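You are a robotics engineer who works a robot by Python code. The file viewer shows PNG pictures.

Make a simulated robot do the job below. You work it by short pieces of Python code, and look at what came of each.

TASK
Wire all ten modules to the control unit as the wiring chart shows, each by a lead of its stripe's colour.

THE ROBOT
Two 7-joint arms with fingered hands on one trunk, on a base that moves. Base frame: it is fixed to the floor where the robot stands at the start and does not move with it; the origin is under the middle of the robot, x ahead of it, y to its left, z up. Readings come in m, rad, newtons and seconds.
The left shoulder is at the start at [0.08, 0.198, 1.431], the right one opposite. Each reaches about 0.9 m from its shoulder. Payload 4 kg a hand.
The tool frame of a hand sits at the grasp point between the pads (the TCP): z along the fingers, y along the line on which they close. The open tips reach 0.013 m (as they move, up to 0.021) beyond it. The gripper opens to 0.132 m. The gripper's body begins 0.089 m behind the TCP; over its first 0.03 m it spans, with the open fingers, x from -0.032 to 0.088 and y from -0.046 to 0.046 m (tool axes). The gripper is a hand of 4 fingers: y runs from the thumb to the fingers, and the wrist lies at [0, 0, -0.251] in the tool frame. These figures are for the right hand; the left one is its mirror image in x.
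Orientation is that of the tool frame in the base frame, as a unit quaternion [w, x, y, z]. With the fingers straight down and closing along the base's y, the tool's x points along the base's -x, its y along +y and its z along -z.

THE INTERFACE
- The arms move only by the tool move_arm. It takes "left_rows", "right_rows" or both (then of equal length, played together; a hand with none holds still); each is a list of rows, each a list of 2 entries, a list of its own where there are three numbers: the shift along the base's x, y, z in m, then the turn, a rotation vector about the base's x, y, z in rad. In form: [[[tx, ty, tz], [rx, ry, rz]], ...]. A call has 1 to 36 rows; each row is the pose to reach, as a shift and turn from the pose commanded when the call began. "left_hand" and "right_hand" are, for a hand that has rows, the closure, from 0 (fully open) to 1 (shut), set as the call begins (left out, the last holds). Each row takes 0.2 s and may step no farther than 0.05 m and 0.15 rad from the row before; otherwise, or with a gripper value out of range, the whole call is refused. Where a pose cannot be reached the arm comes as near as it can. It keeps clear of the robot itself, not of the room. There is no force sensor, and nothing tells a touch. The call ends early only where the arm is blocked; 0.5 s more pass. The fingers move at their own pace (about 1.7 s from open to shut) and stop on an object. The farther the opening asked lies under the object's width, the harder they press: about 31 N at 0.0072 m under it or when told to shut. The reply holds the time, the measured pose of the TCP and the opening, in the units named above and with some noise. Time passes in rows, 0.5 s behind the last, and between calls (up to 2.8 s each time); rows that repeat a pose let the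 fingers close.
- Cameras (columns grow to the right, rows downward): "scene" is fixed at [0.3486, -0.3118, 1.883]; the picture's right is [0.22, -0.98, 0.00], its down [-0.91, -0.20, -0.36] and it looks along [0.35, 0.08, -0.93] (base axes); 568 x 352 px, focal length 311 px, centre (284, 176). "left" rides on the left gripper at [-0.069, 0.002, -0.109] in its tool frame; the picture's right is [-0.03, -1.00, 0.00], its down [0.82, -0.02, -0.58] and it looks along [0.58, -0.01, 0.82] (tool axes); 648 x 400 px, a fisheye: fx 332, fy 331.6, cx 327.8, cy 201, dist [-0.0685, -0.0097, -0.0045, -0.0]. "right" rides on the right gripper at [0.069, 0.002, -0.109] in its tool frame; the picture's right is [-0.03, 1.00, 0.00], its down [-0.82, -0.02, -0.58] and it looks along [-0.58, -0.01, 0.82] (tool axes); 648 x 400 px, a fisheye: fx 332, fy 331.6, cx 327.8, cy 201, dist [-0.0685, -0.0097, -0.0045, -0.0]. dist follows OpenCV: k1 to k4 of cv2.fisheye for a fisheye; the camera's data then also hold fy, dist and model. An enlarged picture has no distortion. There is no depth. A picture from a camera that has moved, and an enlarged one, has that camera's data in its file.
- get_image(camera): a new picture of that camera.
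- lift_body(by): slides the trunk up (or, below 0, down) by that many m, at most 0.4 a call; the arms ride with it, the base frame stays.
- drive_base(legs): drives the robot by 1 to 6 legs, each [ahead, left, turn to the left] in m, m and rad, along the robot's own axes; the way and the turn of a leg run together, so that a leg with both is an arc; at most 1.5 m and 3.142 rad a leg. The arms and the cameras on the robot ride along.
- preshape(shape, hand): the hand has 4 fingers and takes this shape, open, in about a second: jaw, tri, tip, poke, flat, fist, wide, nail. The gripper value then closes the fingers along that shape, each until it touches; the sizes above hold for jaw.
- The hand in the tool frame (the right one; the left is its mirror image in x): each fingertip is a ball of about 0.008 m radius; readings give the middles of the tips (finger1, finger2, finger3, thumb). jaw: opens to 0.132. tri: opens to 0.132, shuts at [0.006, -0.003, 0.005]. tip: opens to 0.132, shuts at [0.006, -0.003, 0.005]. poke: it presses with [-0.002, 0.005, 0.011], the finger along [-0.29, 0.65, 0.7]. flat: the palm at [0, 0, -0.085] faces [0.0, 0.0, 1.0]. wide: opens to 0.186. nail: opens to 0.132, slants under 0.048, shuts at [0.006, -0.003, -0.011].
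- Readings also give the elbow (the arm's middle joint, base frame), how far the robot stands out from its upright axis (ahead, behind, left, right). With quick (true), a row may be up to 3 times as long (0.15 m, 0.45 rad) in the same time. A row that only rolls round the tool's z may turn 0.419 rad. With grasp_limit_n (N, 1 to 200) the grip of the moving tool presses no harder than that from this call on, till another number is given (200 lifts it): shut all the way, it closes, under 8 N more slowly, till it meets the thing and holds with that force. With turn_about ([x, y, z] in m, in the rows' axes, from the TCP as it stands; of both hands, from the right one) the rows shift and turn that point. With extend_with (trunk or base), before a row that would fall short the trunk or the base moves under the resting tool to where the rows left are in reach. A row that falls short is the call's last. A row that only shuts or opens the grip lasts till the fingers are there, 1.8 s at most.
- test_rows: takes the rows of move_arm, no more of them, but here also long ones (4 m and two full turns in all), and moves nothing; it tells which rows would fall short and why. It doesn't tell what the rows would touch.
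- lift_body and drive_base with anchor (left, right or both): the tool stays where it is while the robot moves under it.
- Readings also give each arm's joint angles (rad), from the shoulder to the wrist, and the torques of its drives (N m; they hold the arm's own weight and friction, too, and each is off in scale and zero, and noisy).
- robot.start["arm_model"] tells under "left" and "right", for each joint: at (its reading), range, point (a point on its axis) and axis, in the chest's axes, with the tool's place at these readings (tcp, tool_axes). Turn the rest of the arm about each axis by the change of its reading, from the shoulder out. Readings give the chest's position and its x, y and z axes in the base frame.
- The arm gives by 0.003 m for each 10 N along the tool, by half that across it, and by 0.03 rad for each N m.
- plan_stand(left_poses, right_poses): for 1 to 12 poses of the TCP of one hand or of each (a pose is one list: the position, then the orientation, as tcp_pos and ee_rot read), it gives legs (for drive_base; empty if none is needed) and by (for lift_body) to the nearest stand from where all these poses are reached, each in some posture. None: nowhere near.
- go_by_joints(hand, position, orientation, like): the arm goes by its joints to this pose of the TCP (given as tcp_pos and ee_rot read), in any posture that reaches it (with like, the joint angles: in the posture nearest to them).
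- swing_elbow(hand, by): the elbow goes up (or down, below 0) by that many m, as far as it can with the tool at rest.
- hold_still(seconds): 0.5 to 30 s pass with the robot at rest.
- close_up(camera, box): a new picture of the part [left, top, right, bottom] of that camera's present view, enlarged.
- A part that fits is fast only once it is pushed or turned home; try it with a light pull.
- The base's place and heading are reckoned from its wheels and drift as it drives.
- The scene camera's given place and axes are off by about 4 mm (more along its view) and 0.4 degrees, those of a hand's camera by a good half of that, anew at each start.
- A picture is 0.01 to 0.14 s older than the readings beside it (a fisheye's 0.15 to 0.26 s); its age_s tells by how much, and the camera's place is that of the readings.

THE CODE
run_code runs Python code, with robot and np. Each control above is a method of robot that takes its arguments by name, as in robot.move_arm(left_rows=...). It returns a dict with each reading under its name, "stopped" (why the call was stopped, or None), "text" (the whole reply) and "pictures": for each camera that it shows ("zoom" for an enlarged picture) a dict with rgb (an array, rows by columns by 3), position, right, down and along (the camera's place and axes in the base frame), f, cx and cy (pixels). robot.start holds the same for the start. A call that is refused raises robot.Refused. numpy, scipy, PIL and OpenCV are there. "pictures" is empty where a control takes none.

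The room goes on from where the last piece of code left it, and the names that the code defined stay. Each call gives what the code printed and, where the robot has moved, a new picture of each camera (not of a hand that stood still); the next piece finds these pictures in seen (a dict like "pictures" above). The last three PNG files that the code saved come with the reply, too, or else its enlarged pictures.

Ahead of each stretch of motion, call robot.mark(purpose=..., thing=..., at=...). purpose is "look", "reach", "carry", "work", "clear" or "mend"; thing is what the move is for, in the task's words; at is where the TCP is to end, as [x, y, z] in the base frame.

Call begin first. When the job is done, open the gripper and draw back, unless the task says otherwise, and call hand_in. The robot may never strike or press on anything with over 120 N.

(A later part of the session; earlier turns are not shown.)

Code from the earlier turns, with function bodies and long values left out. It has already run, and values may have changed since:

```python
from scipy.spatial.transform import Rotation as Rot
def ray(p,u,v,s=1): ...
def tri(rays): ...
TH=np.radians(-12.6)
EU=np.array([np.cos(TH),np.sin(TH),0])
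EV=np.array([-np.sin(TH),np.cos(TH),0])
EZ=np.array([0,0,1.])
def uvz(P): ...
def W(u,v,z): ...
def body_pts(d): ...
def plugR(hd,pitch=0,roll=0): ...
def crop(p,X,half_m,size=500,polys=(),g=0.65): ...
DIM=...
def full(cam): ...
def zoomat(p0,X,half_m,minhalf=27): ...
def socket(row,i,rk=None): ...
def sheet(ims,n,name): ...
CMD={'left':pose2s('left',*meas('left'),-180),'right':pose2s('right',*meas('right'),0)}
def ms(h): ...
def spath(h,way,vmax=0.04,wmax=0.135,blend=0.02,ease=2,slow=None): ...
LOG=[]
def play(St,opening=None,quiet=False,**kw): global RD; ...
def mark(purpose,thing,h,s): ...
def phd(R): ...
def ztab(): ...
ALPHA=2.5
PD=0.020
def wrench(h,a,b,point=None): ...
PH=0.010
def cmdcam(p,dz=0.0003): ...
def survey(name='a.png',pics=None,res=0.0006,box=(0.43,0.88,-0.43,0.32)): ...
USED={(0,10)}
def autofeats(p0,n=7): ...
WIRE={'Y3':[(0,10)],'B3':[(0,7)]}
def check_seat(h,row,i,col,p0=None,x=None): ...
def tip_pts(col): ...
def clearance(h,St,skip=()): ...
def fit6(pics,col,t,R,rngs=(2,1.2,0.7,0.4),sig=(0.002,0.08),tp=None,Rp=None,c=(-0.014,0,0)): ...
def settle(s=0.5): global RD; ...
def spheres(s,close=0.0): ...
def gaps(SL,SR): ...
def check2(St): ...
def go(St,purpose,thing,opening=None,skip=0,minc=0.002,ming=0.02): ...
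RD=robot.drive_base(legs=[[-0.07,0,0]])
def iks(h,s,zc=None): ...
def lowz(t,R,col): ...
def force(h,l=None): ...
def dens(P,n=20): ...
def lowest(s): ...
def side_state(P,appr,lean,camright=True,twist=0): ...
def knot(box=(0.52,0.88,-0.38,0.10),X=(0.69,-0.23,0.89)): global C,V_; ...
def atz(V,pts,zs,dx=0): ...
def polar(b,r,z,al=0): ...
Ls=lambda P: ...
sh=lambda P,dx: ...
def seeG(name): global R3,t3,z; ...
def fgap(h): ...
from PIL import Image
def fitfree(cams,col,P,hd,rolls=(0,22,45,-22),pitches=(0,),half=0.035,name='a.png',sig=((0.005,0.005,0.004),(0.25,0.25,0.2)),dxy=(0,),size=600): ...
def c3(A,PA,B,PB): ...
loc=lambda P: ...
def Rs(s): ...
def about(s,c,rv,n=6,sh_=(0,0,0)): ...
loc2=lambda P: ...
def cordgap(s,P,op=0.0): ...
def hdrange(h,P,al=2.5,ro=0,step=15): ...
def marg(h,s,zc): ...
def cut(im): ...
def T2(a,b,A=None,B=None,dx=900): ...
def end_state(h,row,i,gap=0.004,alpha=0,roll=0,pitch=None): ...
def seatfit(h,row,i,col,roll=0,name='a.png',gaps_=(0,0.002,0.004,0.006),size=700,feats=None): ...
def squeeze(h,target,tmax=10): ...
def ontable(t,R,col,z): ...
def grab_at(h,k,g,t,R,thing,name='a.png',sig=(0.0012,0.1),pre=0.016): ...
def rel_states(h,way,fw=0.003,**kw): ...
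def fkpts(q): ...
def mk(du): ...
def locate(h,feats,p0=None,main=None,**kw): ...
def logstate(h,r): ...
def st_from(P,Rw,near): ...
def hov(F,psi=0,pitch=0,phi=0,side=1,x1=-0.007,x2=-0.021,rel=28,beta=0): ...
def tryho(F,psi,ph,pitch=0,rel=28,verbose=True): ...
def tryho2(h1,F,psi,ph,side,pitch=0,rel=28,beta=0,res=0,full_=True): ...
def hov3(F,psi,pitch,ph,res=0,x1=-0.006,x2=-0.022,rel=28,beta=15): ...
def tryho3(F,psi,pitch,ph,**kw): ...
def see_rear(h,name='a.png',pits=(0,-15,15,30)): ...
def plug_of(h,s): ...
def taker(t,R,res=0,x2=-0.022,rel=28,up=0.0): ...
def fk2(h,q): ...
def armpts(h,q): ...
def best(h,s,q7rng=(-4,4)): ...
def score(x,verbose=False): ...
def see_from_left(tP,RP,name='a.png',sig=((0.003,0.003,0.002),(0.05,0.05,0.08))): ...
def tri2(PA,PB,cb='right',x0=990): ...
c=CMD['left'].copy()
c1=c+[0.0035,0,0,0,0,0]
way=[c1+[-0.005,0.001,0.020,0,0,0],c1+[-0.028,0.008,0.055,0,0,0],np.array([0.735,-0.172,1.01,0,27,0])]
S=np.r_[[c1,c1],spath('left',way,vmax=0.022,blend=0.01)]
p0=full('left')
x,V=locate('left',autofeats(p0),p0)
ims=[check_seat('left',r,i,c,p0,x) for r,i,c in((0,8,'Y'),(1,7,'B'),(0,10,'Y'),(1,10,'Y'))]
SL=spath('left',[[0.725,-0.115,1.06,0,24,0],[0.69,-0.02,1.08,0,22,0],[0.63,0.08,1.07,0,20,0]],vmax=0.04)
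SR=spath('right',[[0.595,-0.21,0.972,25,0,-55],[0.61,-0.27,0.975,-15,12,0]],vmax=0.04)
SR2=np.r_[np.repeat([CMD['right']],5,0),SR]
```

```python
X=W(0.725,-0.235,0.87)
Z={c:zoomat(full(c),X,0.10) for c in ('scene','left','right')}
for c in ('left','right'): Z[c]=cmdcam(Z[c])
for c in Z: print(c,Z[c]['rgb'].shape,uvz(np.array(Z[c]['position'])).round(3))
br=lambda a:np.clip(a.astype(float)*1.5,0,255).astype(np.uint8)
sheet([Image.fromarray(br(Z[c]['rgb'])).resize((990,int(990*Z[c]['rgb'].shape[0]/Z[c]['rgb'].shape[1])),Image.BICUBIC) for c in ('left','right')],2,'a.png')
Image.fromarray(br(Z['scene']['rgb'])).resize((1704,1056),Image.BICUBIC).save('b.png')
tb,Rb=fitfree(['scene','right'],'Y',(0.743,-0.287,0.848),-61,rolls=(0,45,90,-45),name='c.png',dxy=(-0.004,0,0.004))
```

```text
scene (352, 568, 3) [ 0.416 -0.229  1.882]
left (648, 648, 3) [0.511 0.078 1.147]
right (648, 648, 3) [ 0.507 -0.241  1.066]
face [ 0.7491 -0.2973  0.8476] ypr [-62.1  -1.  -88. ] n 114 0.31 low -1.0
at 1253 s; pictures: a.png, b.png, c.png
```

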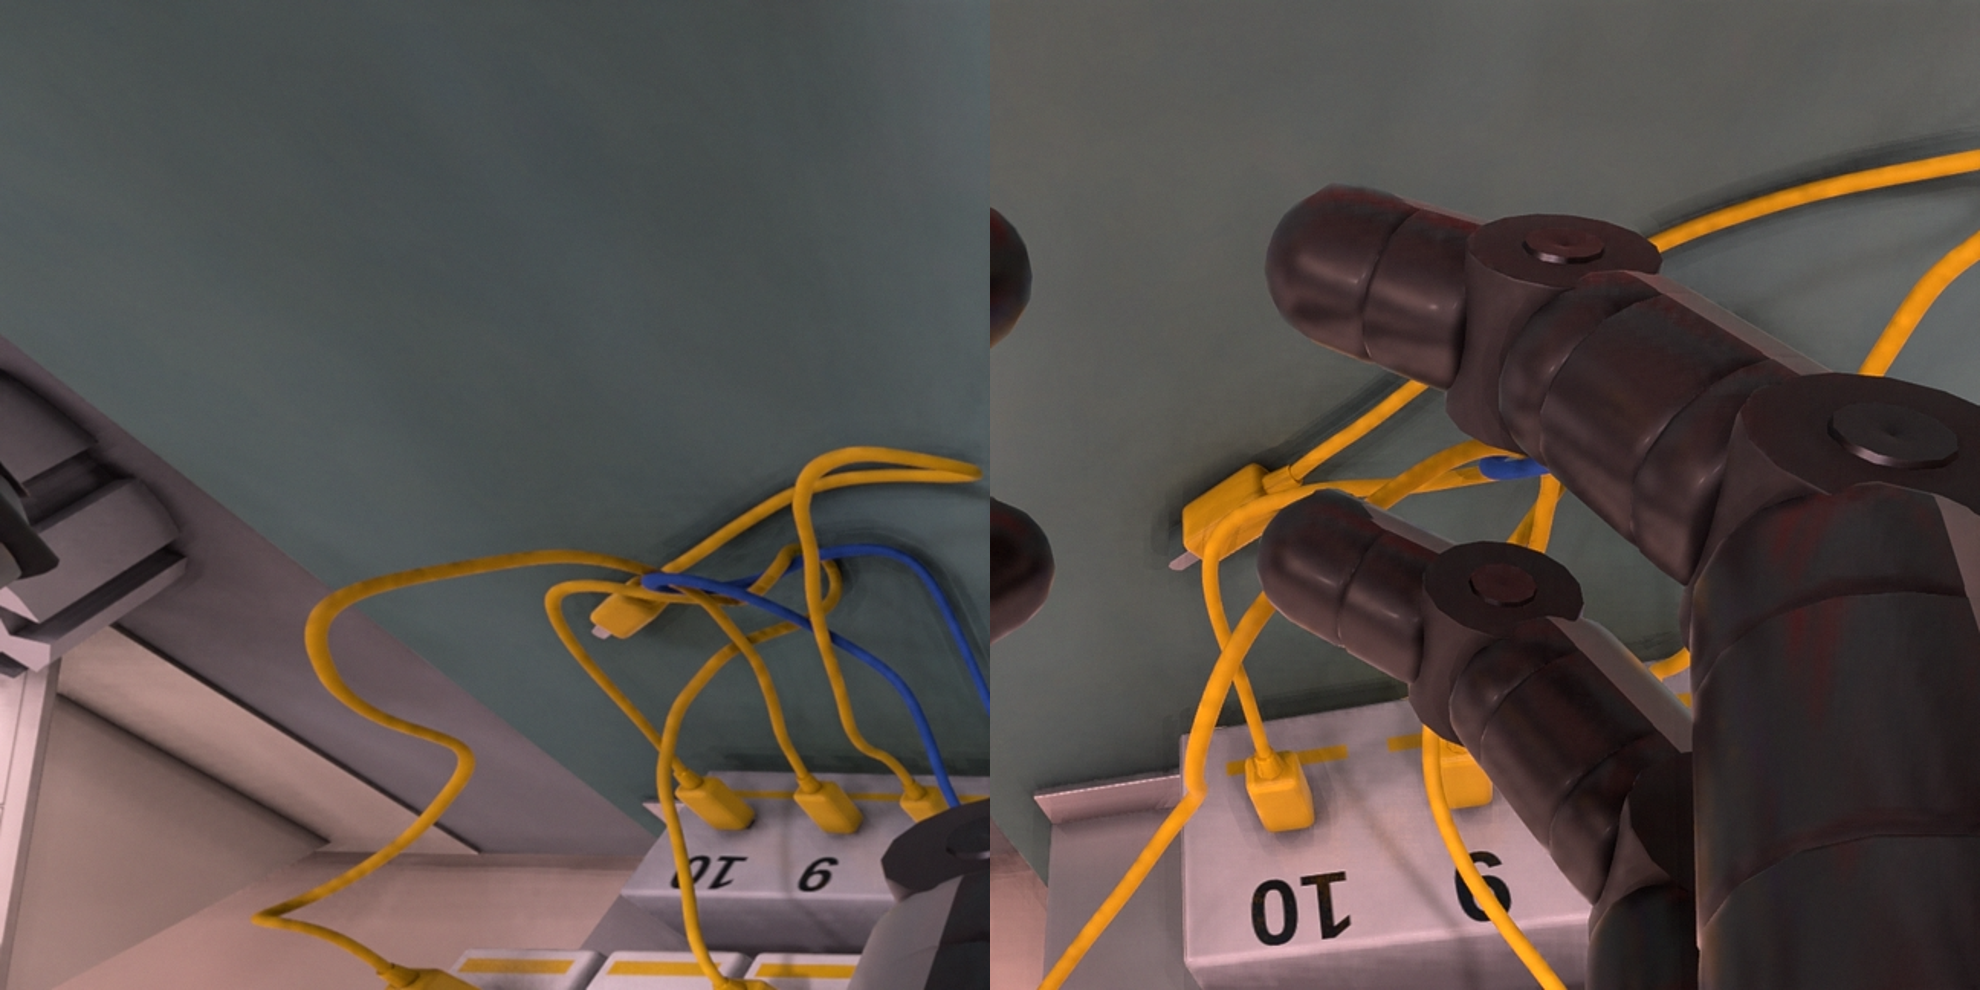

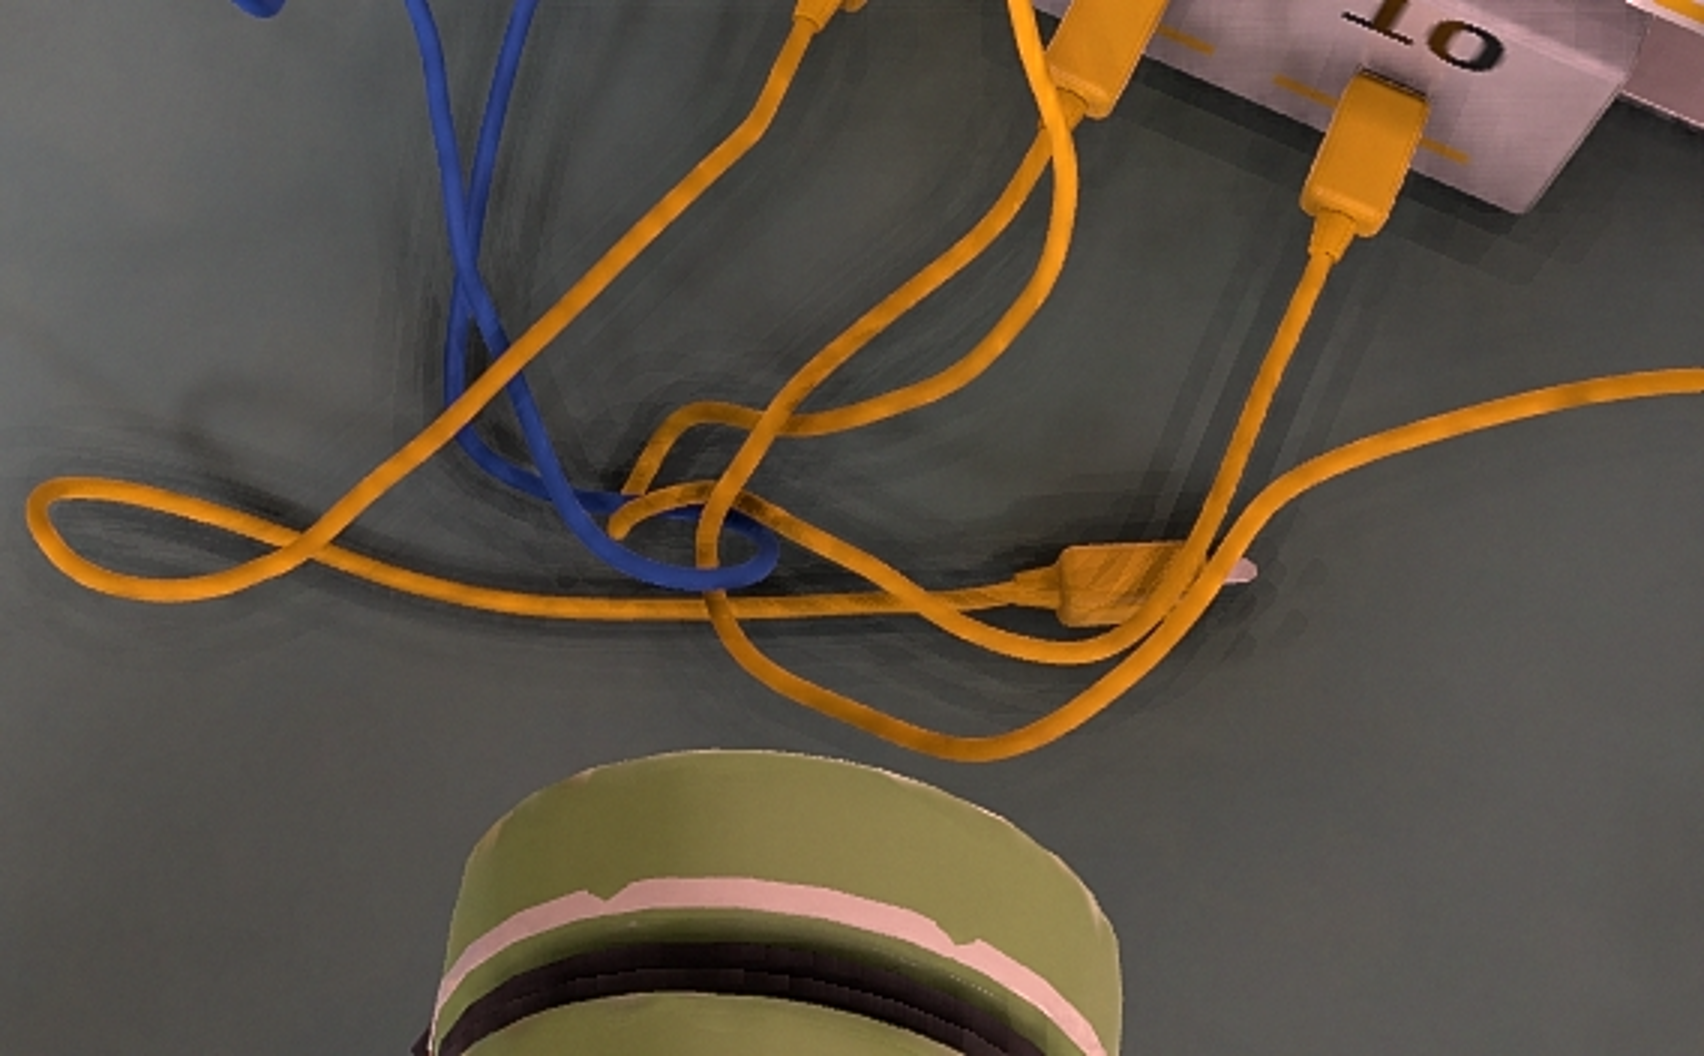

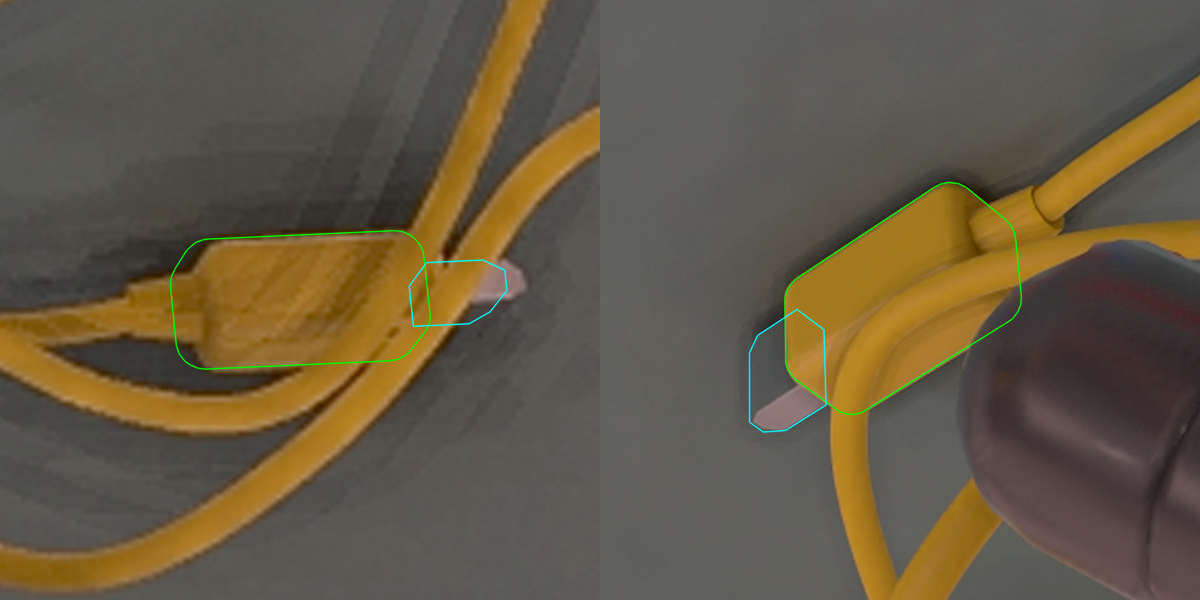

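```python
def tri3(PA,PB,cb='left',x0=0,sa=3):
    s=990/648;RB_=[ray(Z[cb],x-x0,y,s) for x,y in dens(PB)];ob=RB_[0][0];DB=np.array([d for o,d in RB_]);out=[]
    for x,y in PA:
        o,d=ray(Z['scene'],x,y,sa);n=np.cross(ob-o,d);n/=np.linalg.norm(n);sg=DB@n;k=np.where(sg[:-1]*sg[1:]<=0)[0]
        c=[uvz(tri([(o,d),(ob,DB[j])])[0]).round(3) for j in k];c=[q for q in c if 0.83<q[2]<1.02];print('  ',(x,y),[list(map(float,q)) for q in c]);out.append(c)
    return out
print('P10');tri3([(1325,260),(1270,370),(1230,470),(1195,560),(1150,620),(1080,652),(1000,640),(920,600),(830,550),(760,510),(700,492),(620,525)],[(680,775),(620,705),(570,640),(552,600),(580,587),(640,592),(700,600),(750,590),(790,550)])
print('GYRO');tri3([(1700,380),(1550,400),(1400,440),(1290,485),(1230,560),(1150,650),(1060,725),(980,750),(880,720),(780,680),(720,620),(708,540),(760,440)],[(260,918),(370,865),(440,810),(465,760),(420,730),(350,700),(315,640),(340,600),(430,572),(530,556),(620,565),(690,595),(750,655),(800,780)])
print('BLUE up');tri3([(470,280),(520,400),(570,510),(640,570),(720,580),(768,555)],[(950,800),(910,700),(840,645),(760,605),(690,583),(648,580)])
print('BLUE low');tri3([(768,555),(730,520),(620,503),(520,480),(460,420)],[(648,580),(700,590),(780,570),(850,550),(910,560),(980,690)])
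print('Y1 up');tri3([(810,30),(750,130),(600,280),(450,420),(300,550),(170,592),(70,565),(38,510)],[(910,790),(860,745),(825,660),(805,540),(805,480),(850,453),(930,460),(978,473)])
print('Y1 low');_=tri3([(38,510),(90,487),(220,515),(380,575),(550,608),(750,610),(1020,590)],[(978,473),(900,477),(800,492),(720,540),(660,580)])
```

```text
P10
   (1325, 260) [[0.805, -0.294, 0.886]]
   (1270, 370) [[0.781, -0.293, 0.883]]
   (1230, 470) [[0.761, -0.294, 0.879]]
   (1195, 560) [[0.744, -0.294, 0.875]]
   (1150, 620) [[0.731, -0.291, 0.872], [0.74, -0.293, 0.84]]
   (1080, 652) [[0.721, -0.282, 0.867], [0.722, -0.282, 0.862]]
   (1000, 640) [[0.711, -0.267, 0.887], [0.715, -0.268, 0.872]]
   (920, 600) [[0.707, -0.251, 0.903], [0.715, -0.251, 0.873]]
   (830, 550) [[0.703, -0.232, 0.92], [0.716, -0.233, 0.875]]
   (760, 510) [[0.701, -0.218, 0.931], [0.722, -0.218, 0.863], [0.723, -0.218, 0.859]]
   (700, 492) [[0.697, -0.208, 0.94]]
   (620, 525) [[0.684, -0.198, 0.945], [0.696, -0.196, 0.902], [0.707, -0.195, 0.863]]
GYRO
   (1700, 380) []
   (1550, 400) [[0.77, -0.334, 0.956]]
   (1400, 440) [[0.759, -0.315, 0.939]]
   (1290, 485) [[0.745, -0.301, 0.934]]
   (1230, 560) [[0.727, -0.296, 0.937]]
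   (1150, 650) [[0.703, -0.289, 0.944]]
   (1060, 725) [[0.685, -0.28, 0.942], [0.707, -0.284, 0.865]]
   (980, 750) [[0.677, -0.269, 0.936], [0.683, -0.27, 0.913]]
   (880, 720) [[0.67, -0.251, 0.952], [0.683, -0.253, 0.904]]
   (780, 680) [[0.664, -0.233, 0.969], [0.682, -0.234, 0.901]]
   (720, 620) [[0.666, -0.22, 0.981], [0.69, -0.22, 0.894]]
   (708, 540) [[0.677, -0.213, 0.984], [0.704, -0.212, 0.889]]
   (760, 440) [[0.695, -0.214, 0.99], [0.727, -0.213, 0.886]]
BLUE up
   (470, 280) [[0.728, -0.153, 0.902]]
   (520, 400) [[0.711, -0.17, 0.897]]
   (570, 510) [[0.696, -0.187, 0.899]]
   (640, 570) [[0.691, -0.203, 0.9]]
   (720, 580) [[0.698, -0.217, 0.889]]
   (768, 555) [[0.711, -0.223, 0.874]]
BLUE low
   (768, 555) [[0.71, -0.223, 0.878]]
   (730, 520) [[0.72, -0.213, 0.852]]
   (620, 503) [[0.714, -0.193, 0.853]]
   (520, 480) [[0.711, -0.174, 0.849]]
   (460, 420) [[0.718, -0.158, 0.844]]
Y1 up
   (810, 30) [[0.804, -0.19, 0.89]]
   (750, 130) [[0.779, -0.187, 0.896]]
   (600, 280) [[0.738, -0.174, 0.901]]
   (450, 420) [[0.702, -0.16, 0.899]]
   (300, 550) [[0.669, -0.145, 0.894]]
   (170, 592) [[0.652, -0.127, 0.894], [0.655, -0.126, 0.88]]
   (70, 565) [[0.641, -0.112, 0.925], [0.648, -0.109, 0.893]]
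   (38, 510) [[0.644, -0.105, 0.943], [0.659, -0.097, 0.88]]
Y1 low
   (38, 510) [[0.657, -0.098, 0.888]]
   (90, 487) []
   (220, 515) [[0.683, -0.124, 0.841]]
   (380, 575) [[0.683, -0.157, 0.849], [0.668, -0.161, 0.908]]
   (550, 608) [[0.695, -0.189, 0.834], [0.692, -0.189, 0.844]]
   (750, 610) [[0.709, -0.224, 0.841]]
   (1020, 590) []
at 1253 s; pictures: none, as the robot has not moved
```

```python
for pos in ((0.745,-0.285),(0.66,-0.29),(0.64,-0.24)):
    print(pos,[(hd,round(float(max([m for m,q in iks('right',np.array([*pos,0.852,hd,2,0.]))]+[-1])),2)) for hd in (-120,-100,-80,-60,-30,0,30,60,90,120)])
print(PD,PH,ALPHA,ztab())
```

```text
(0.745, -0.285) [(-120, 0.83), (-100, 0.82), (-80, 0.85), (-60, 0.84), (-30, 0.86), (0, 0.87), (30, 0.85), (60, 0.84), (90, 0.49), (120, 0.42)]
(0.66, -0.29) [(-120, 0.74), (-100, 0.74), (-80, 0.74), (-60, 0.75), (-30, 0.76), (0, 0.76), (30, 0.75), (60, 0.75), (90, 0.55), (120, 0.54)]
(0.64, -0.24) [(-120, 0.74), (-100, 0.74), (-80, 0.74), (-60, 0.74), (-30, 0.74), (0, 0.74), (30, 0.74), (60, 0.74), (90, 0.63), (120, 0.54)]
0.02 0.01 2.5 0.8400643684263336
at 1253 s; pictures: none, as the robot has not moved
```

```python
cen=np.array([0.7437,-0.2876]);hdp=-61.
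def rk(lat,z,al=0.0,hd=None,alpha=2.0):
    a=np.radians(hdp+90);f=np.array([np.cos(a),np.sin(a)]);ax=np.array([np.cos(np.radians(hdp)),np.sin(np.radians(hdp))])
    return np.r_[cen-lat*f+al*ax,ztab()+z,hdp+90 if hd is None else hd,alpha,0]
A=rk(0.085,0.022,0,alpha=4)
S=spath('right',[A+[-0.02,-0.003,0.04,-10,3,0],A],vmax=0.03)
print(A.round(3),len(S),min(lowest(s) for s in S))
CORD=dict(P10=[(0.805,-0.294,0.886),(0.761,-0.294,0.879),(0.744,-0.294,0.875),(0.731,-0.291,0.872),(0.721,-0.282,0.867),(0.715,-0.268,0.872),(0.715,-0.251,0.873),(0.716,-0.233,0.875),(0.722,-0.218,0.863)],
 GYRO=[(0.77,-0.334,0.956),(0.759,-0.315,0.939),(0.745,-0.301,0.934),(0.727,-0.296,0.937),(0.703,-0.289,0.944),(0.685,-0.28,0.942),(0.683,-0.27,0.913),(0.683,-0.253,0.904),(0.682,-0.234,0.901),(0.69,-0.22,0.894),(0.704,-0.212,0.889)])
print([{k:cordgap(s,P,0.008) for k,P in CORD.items()} for s in S[-3:]])
go({'right':S},'reach','yellow plug for ARM',{'right':0.005});settle()
tb,Rb=fitfree(['scene','right'],'Y',(0.7437,-0.2876,0.848),-61,rolls=(60,90),name='c.png',dxy=(-0.002,0.002))
print(fgap('right'),np.round(RD['right_fingertips'],4))
```

```text
[ 0.669 -0.329  0.862 29.     4.     0.   ] 8 0.8510531353715453
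[{'P10': (0.073, 0), 'GYRO': (0.038, 4)}, {'P10': (0.062, 0), 'GYRO': (0.031, 5)}, {'P10': (0.058, 0), 'GYRO': (0.028, 5)}]
right t=1255.4 [ 0.6697 -0.3299  0.8614] [28.8  3.9 -0.1] err mm [ 0.3 -1.1 -0.6] deg [-0.2 -0.1 -0.1] w=6.2 q [ 0.24  0.06  0.17  1.65  2.35  2.3  -0.01]
face [ 0.7489 -0.2979  0.8484] ypr [-63.1  -1.   94.1] n 135 0.39 low -0.3
(np.float64(21.6), np.float64(21.3)) [[ 0.0174  0.0101  0.0051]
 [-0.0182  0.0109  0.0039]
 [-0.0178 -0.0107  0.0047]
 [ 0.0186 -0.0112  0.0046]]
at 1256 s; pictures: scene, right, c.png
```

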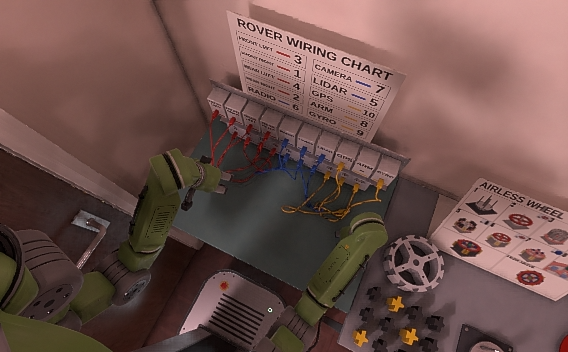

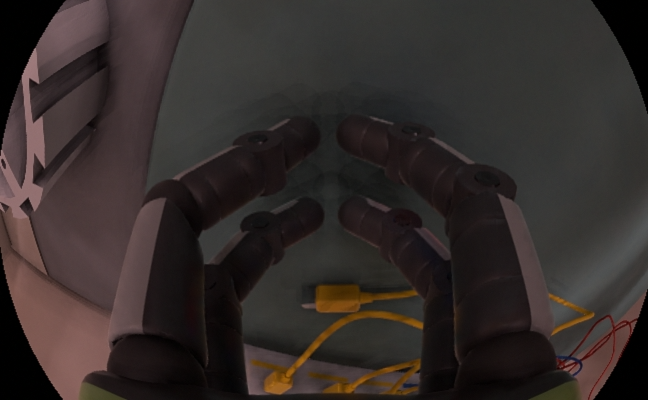

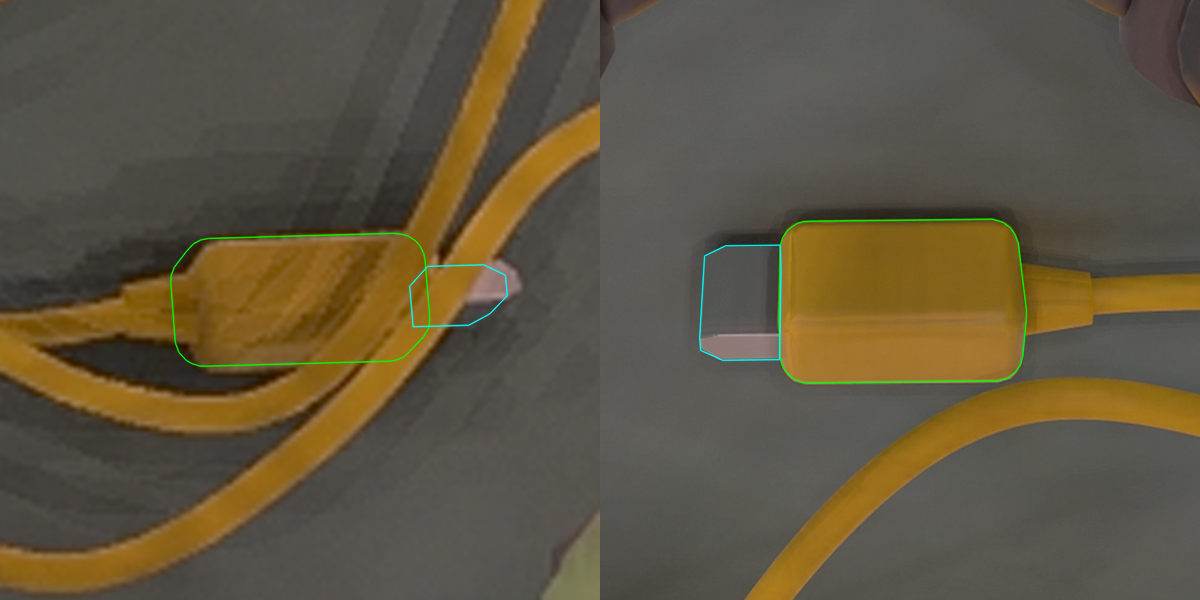

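```python
tq=ontable(tb,Rb,'Y',cmdcam(full('right')));cen=uvz(tq-0.014*Rb[:,0])[:2];hdp=phd(Rb);print(cen,hdp)
way=[rk(0.035,0.0165),rk(0.022,0.0175),rk(0.009,0.0262),rk(-0.010,0.0262),rk(-0.0195,0.019),rk(-0.0185,0.0112)]
S=spath('right',way,vmax=0.012,blend=0.003,slow=(0.045,0.006))
f=np.array([np.cos(np.radians(hdp+90)),np.sin(np.radians(hdp+90))])
print([(round(float(-(s[:2]-cen)@f)*1000,1),round((s[2]-ztab())*1000,1)) for s in S],lowest(S[-1]),clearance('right',S))
b=LOG[-1];go({'right':S},'work','rake the yellow plug out from under the cords');settle();print(wrench('right',b,LOG[-1])[0].round(1))
tb2,Rb2=fitfree(['right'],'Y',(*cen,0.848),hdp,rolls=(60,90),name='c.png',dxy=(0,),half=0.045,size=800)
Image.fromarray(br(zoomat(full('left'),W(0.75,-0.26,0.89),0.11)['rgb'])).resize((900,900)).save('a.png')
```

```text
[ 0.7421 -0.2856] -63.13201438307037
[(79.8, np.float64(21.5)), (70.7, np.float64(20.5)), (59.4, np.float64(19.2)), (48.0, np.float64(17.9)), (36.6, np.float64(16.7)), (25.1, np.float64(17.3)), (14.8, np.float64(22.3)), (9.9, np.float64(25.4)), (4.3, np.float64(26.2)), (-1.5, np.float64(26.2)), (-7.3, np.float64(26.2)), (-12.6, np.float64(24.2)), (-17.2, np.float64(20.7)), (-19.1, np.float64(15.6)), (-18.5, np.float64(11.2))] 0.8415079865450434 (0.0204, (0, 10), 13, 11)
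right t=1259.2 [ 0.7599 -0.2786  0.8514] [26.9  2.  -0.3] err mm [ 1.2 -1.4  0.2] deg [-0.   0.  -0.3] w=6.2 q [0.07 0.37 0.07 1.32 2.42 2.13 0.3 ]
[ 1.2 -0.   3.2]
face [ 0.7485 -0.298   0.848 ] ypr [-63.1   0.   60. ] n 0 9.0 low -1.1
at 1260 s; pictures: scene, right, c.png, a.png
```

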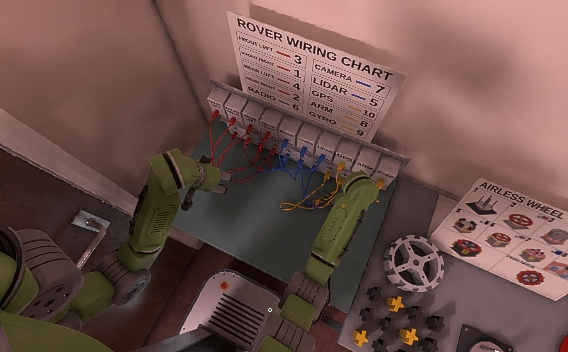

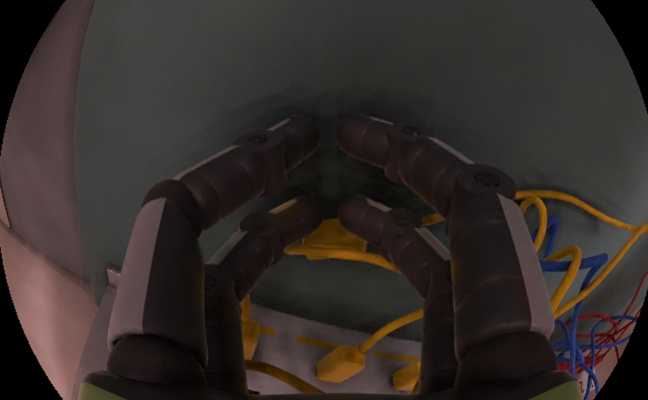

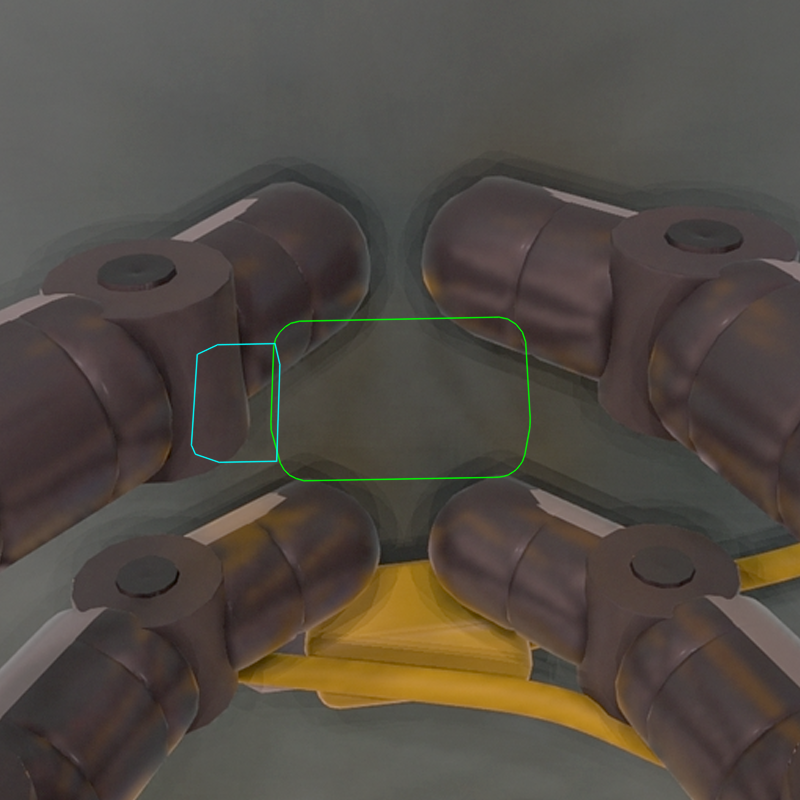

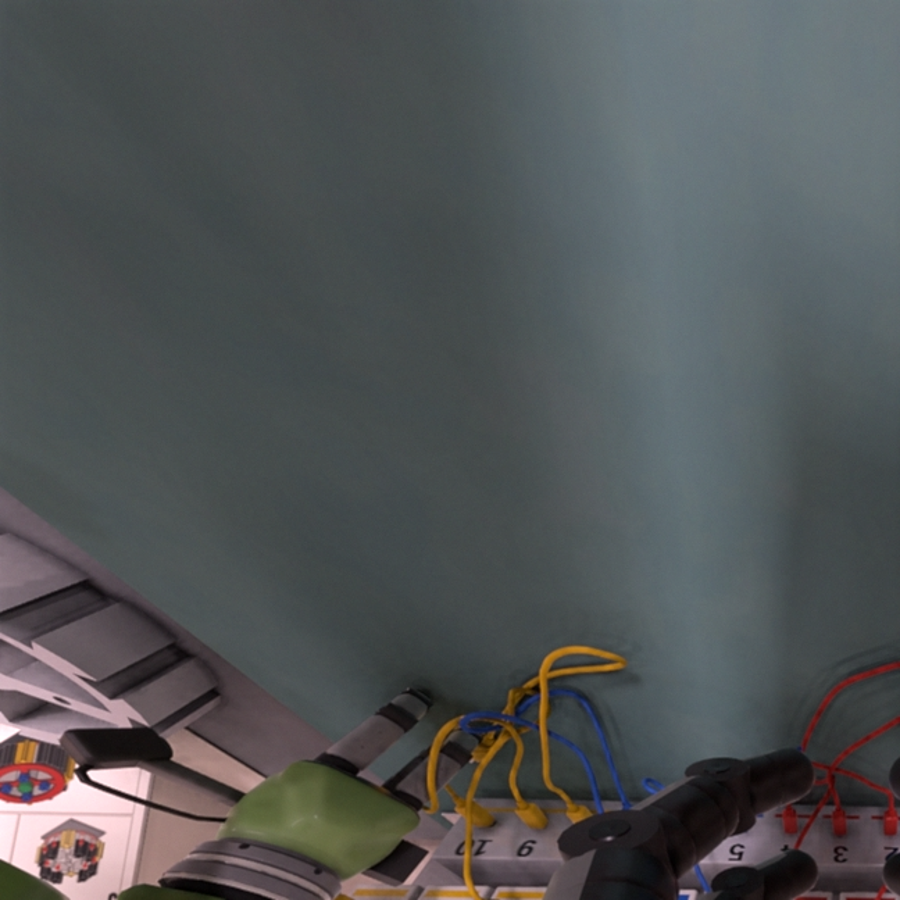

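```python
P=rk(-0.036,0.007)[:3]
tb2,Rb2=fitfree(['right'],'Y',P,hdp,rolls=(0,30,60,90,120,150),name='c.png',dxy=(-0.003,0,0.003),half=0.03,size=900,sig=((0.004,0.004,0.001),(0.25,0.05,0.2)))
z=zoomat(full('left'),W(*P),0.035);Image.fromarray(br(crop(z,W(*P),0.035,900,[]))).save('a.png')
z=zoomat(full('right'),W(*P),0.035);Image.fromarray(br(crop(z,W(*P),0.035,900,[]))).save('b.png')
```

```text
face [ 0.7816 -0.2796  0.8476] ypr [-56.7  -0.6   6.6] n 32 0.47 low 0.1
at 1260 s; pictures: c.png, a.png, b.png
```

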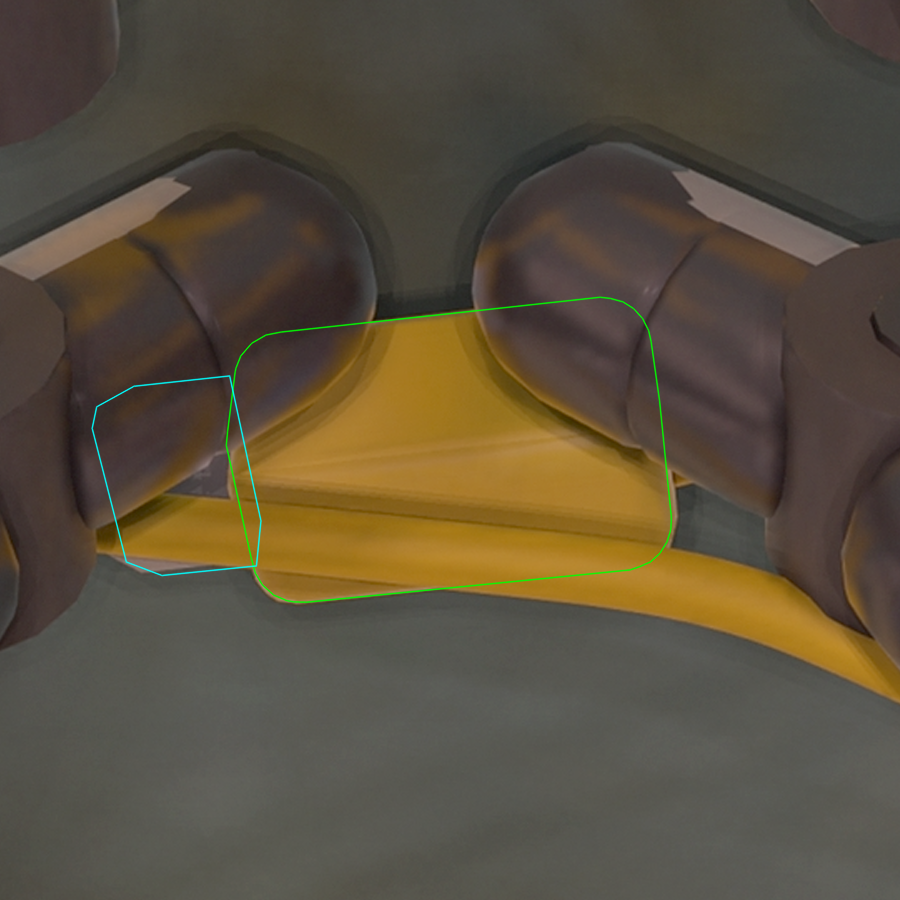

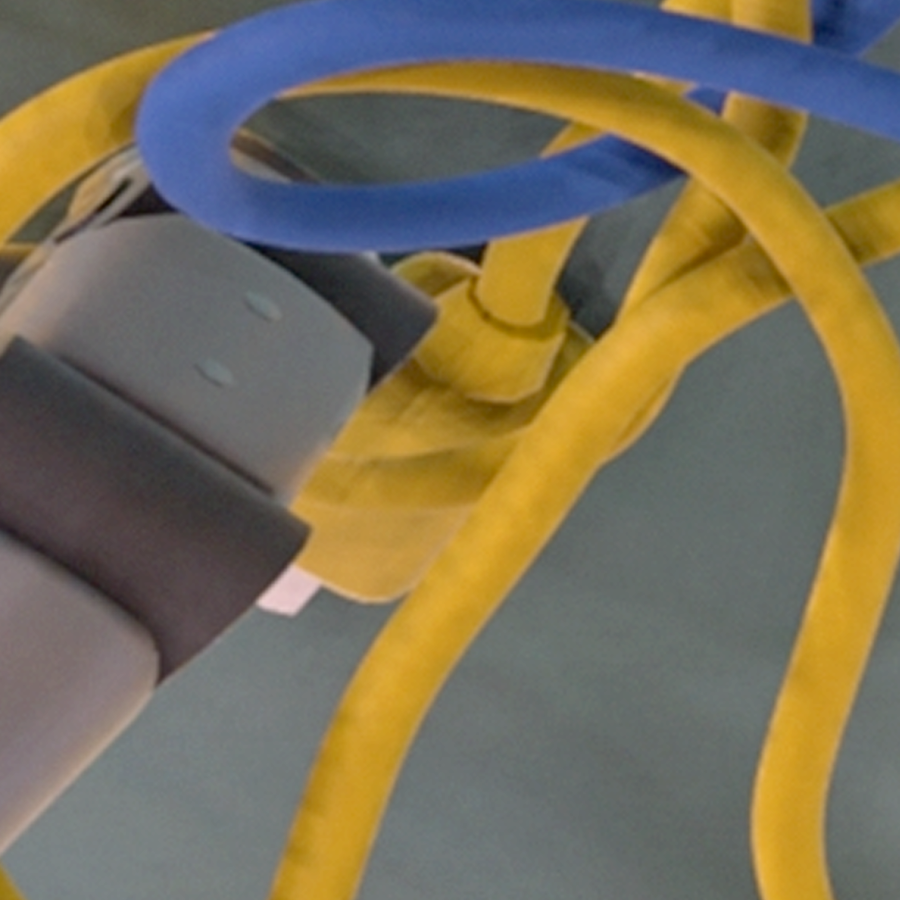

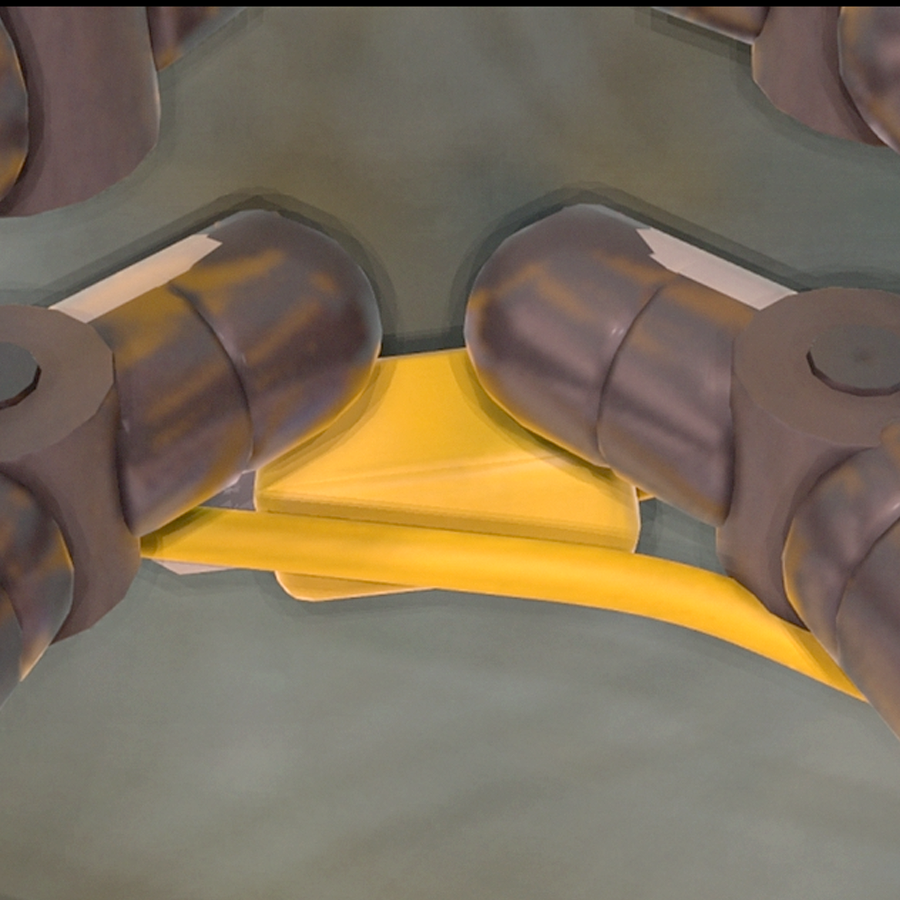

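```python
tb2,Rb2=fitfree(['right'],'Y',(0.774,-0.268,0.848),-57,rolls=(90,),name='c.png',dxy=(-0.001,0,0.001),half=0.03,size=700,sig=((0.004,0.004,0.0002),(0.03,0.02,0.2)))
cen=uvz(tb2-0.014*Rb2[:,0])[:2];hdp=phd(Rb2);print(cen,hdp)
f=np.array([np.cos(np.radians(hdp+90)),np.sin(np.radians(hdp+90))]);ax=np.array([np.cos(np.radians(hdp)),np.sin(np.radians(hdp))])
loc_=lambda s:(round(float(-(s[:2]-cen)@f)*1000,1),round(float((s[:2]-cen)@ax)*1000,1),round(float(s[2]-ztab())*1000,1))
print(loc_(CMD['right']),loc_(ms('right')))
def clr2(s,close=0.008):
    A,r=spheres(s,close);out={}
    for k in((0,9),(0,10),(1,9),(1,10),(1,8)):
        if k not in USED: continue
        c=socket(*k);P=np.array([c-x*EU for x in np.linspace(0.004,0.038,12)]);rr=np.where(np.linspace(0.004,0.038,12)<0.027,0.0085,0.004)
        out[k]=round(float((np.linalg.norm(A[:,None]-P[None],axis=2)-r[:,None]-rr[None]).min())*1000,1)
    return out
for al in (-0.006,-0.010,-0.013):
    print(al,[clr2(s) for s in (rk(-0.012,0.030,al,alpha=12),rk(-0.018,0.024,al,alpha=8),rk(-0.018,0.0112,al,alpha=2))])
```

```text
face [ 0.7819 -0.2788  0.8462] ypr [-56.8   7.2  90. ] n 22 2.04 low -1.3
[ 0.7743 -0.2672] -56.82037941677131
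(18.5, -0.2, 11.2) (18.4, 1.7, 11.4)
-0.006 [{(0, 9): 20.6, (0, 10): 4.8, (1, 10): 46.6, (1, 8): 45.0}, {(0, 9): 19.3, (0, 10): 1.6, (1, 10): 48.5, (1, 8): 30.4}, {(0, 9): 22.3, (0, 10): -2.1, (1, 10): 47.8, (1, 8): 16.5}]
-0.01 [{(0, 9): 19.6, (0, 10): 8.7, (1, 10): 50.3, (1, 8): 45.3}, {(0, 9): 17.4, (0, 10): 4.6, (1, 10): 52.5, (1, 8): 30.8}, {(0, 9): 20.0, (0, 10): 1.6, (1, 10): 51.7, (1, 8): 15.5}]
-0.013 [{(0, 9): 19.3, (0, 10): 11.2, (1, 10): 53.1, (1, 8): 45.7}, {(0, 9): 16.2, (0, 10): 7.1, (1, 10): 55.4, (1, 8): 31.3}, {(0, 9): 18.5, (0, 10): 4.3, (1, 10): 54.7, (1, 8): 14.9}]
at 1260 s; pictures: c.png
```

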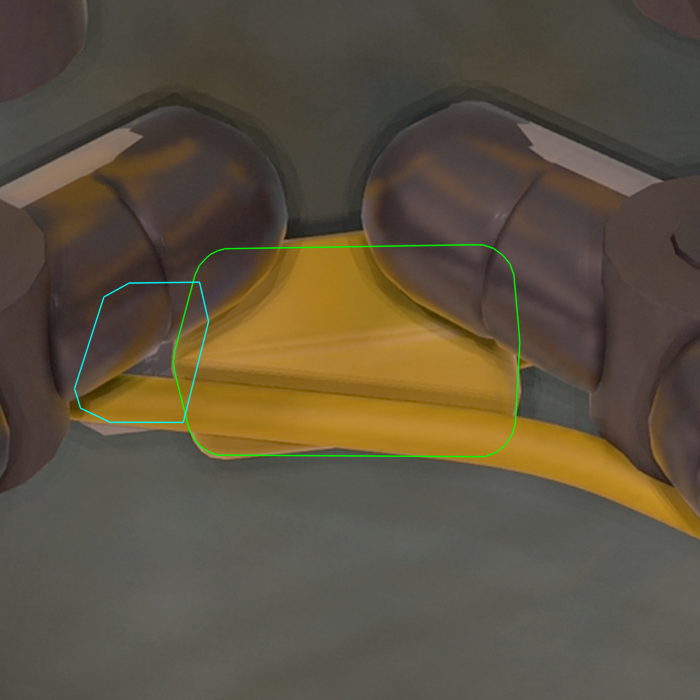

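```python
Xc=W(0.774,-0.268,0.848)
zr=cmdcam(zoomat(cmdcam(full('right')),Xc,0.03));zl=cmdcam(zoomat(cmdcam(full('left')),Xc,0.03));ims=[]
for r in (90,70,110,0):
    R=plugR(TH+np.radians(-56.7),0,np.radians(r));t=Xc+0.014*R[:,0];t=t+EZ*(ztab()-lowz(t,R,'Y'))
    o=max([fit6([zr],'Y',t+d*np.r_[EU*f[0]+EV*f[1]],R,(1.5,1,0.7,0.4),((0.003,0.003,0.0001),(0.01,0.01,0.1))) for d in(-0.002,-0.001,0,0.001,0.002)],key=lambda o:o[2]-5*o[3])
    t,R=o[:2];print(r,uvz(t-0.014*R[:,0]).round(4),Rot.from_matrix(plugR(TH).T@R).as_euler('ZYX',degrees=True).round(1),o[2],round(o[3],2))
    ims+=[crop(z,Xc,0.028,480,[(t+body_pts(DIM['Y'])@R.T,(0,255,0),True),(t+tip_pts('Y')@R.T,(0,255,255),True)]) for z in(zr,zl)]
sheet(ims,4,'a.png')
```

```text
90 [ 0.7733 -0.2681  0.848 ] [-56.6  -1.4  90. ] 34 0.46
70 [ 0.7727 -0.2684  0.8489] [-56.6  -0.2  70. ] 30 0.74
110 [ 0.7734 -0.2679  0.8489] [-56.5   0.4 110. ] 22 1.06
0 [ 0.7745 -0.2675  0.8467] [-53.5   0.    0. ] 26 1.01
at 1260 s; pictures: a.png
```

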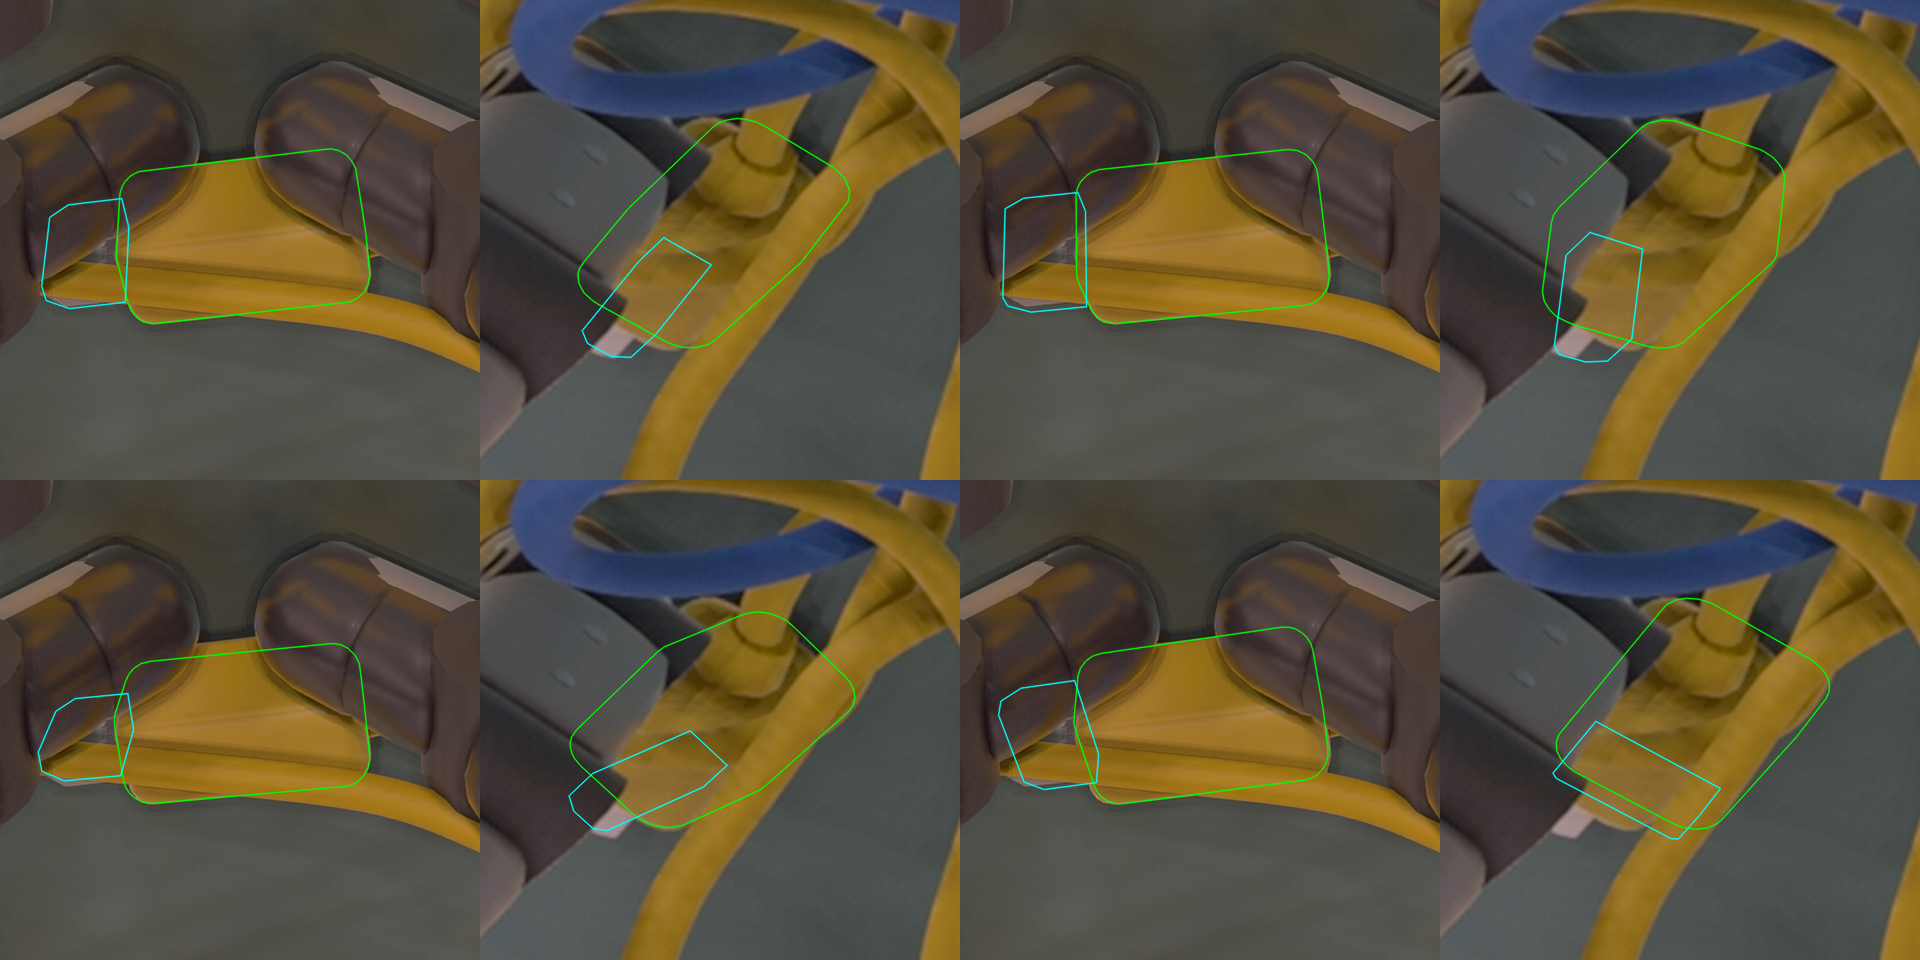

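```python
cen=np.array([0.7733,-0.2681]);hdp=-56.6
f=np.array([np.cos(np.radians(hdp+90)),np.sin(np.radians(hdp+90))]);ax=np.array([np.cos(np.radians(hdp)),np.sin(np.radians(hdp))])
S=np.array([rk(0.0175,0.017,-0.001,hd=28,alpha=5),rk(0.017,0.024,-0.002,hd=29,alpha=9),rk(0.015,0.030,-0.004,hd=30,alpha=12),rk(0.010,0.0315,-0.006,hd=31,alpha=13),rk(0.002,0.0315,-0.009,hd=32,alpha=13),rk(-0.007,0.031,-0.011,alpha=12),rk(-0.014,0.029,-0.012,alpha=11)])
print([round(lowest(s)-ztab(),4) for s in S],clr2(S[-1]))
b=LOG[-1];mark('mend','rake the yellow plug out from under the cords','right',S[-1]);play({'right':S});print(wrench('right',b,LOG[-1])[0].round(1),loc_(ms('right')))
def seeb(rolls=(90,),P=None,name='a.png',half=0.045):
    global cen,hdp,f,ax,tb,Rb
    Xc=W(*(cen if P is None else P),0.848);zr=cmdcam(zoomat(cmdcam(full('right')),Xc,half));res=[]
    for r in rolls:
        R=plugR(TH+np.radians(hdp),0,np.radians(r));t=Xc+0.014*R[:,0];t=t+EZ*(ztab()-lowz(t,R,'Y'))
        res+=[fit6([zr],'Y',t+d*R@np.zeros(3)+d*(EU*f[0]+EV*f[1]),R,(2.5,1.5,1,0.7,0.4),((0.004,0.004,0.0002),(0.01,0.01,0.15) if r%180==0 else (0.01,0.15,0.01))) for d in(-0.004,-0.002,0,0.002,0.004)]
    o=max(res,key=lambda o:o[2]-5*o[3]);tb,Rb=o[:2];print(uvz(tb-0.014*Rb[:,0]).round(4),Rot.from_matrix(plugR(TH).T@Rb).as_euler('ZYX',degrees=True).round(1),o[2],round(o[3],2))
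    zl=cmdcam(zoomat(cmdcam(full('left')),Xc,half))
    sheet([crop(z,Xc,half,900,[(tb+body_pts(DIM['Y'])@Rb.T,(0,255,0),True),(tb+tip_pts('Y')@Rb.T,(0,255,255),True)]) for z in(zr,zl)],2,name)
seeb()
```

```text
[np.float64(0.0054), np.float64(0.0099), np.float64(0.014), np.float64(0.0149), np.float64(0.0149), np.float64(0.015), np.float64(0.0136)] {(0, 9): 19.3, (0, 10): 9.5, (1, 10): 52.5, (1, 8): 42.8}
right t=1261.7 [ 0.7778 -0.2519  0.8681] [33.1 11.1 -0.1] err mm [-0.6 -1.5 -0.9] deg [-0.3  0.1 -0.1] w=6.3 q [0.07 0.32 0.08 1.4  2.58 2.02 0.26]
[0.4 0.6 0.1] (-12.7, -11.1, 28.1)
[ 0.7733 -0.2678  0.848 ] [-52.7   0.   90. ] 38 0.18
at 1262 s; pictures: scene, right, a.png
```

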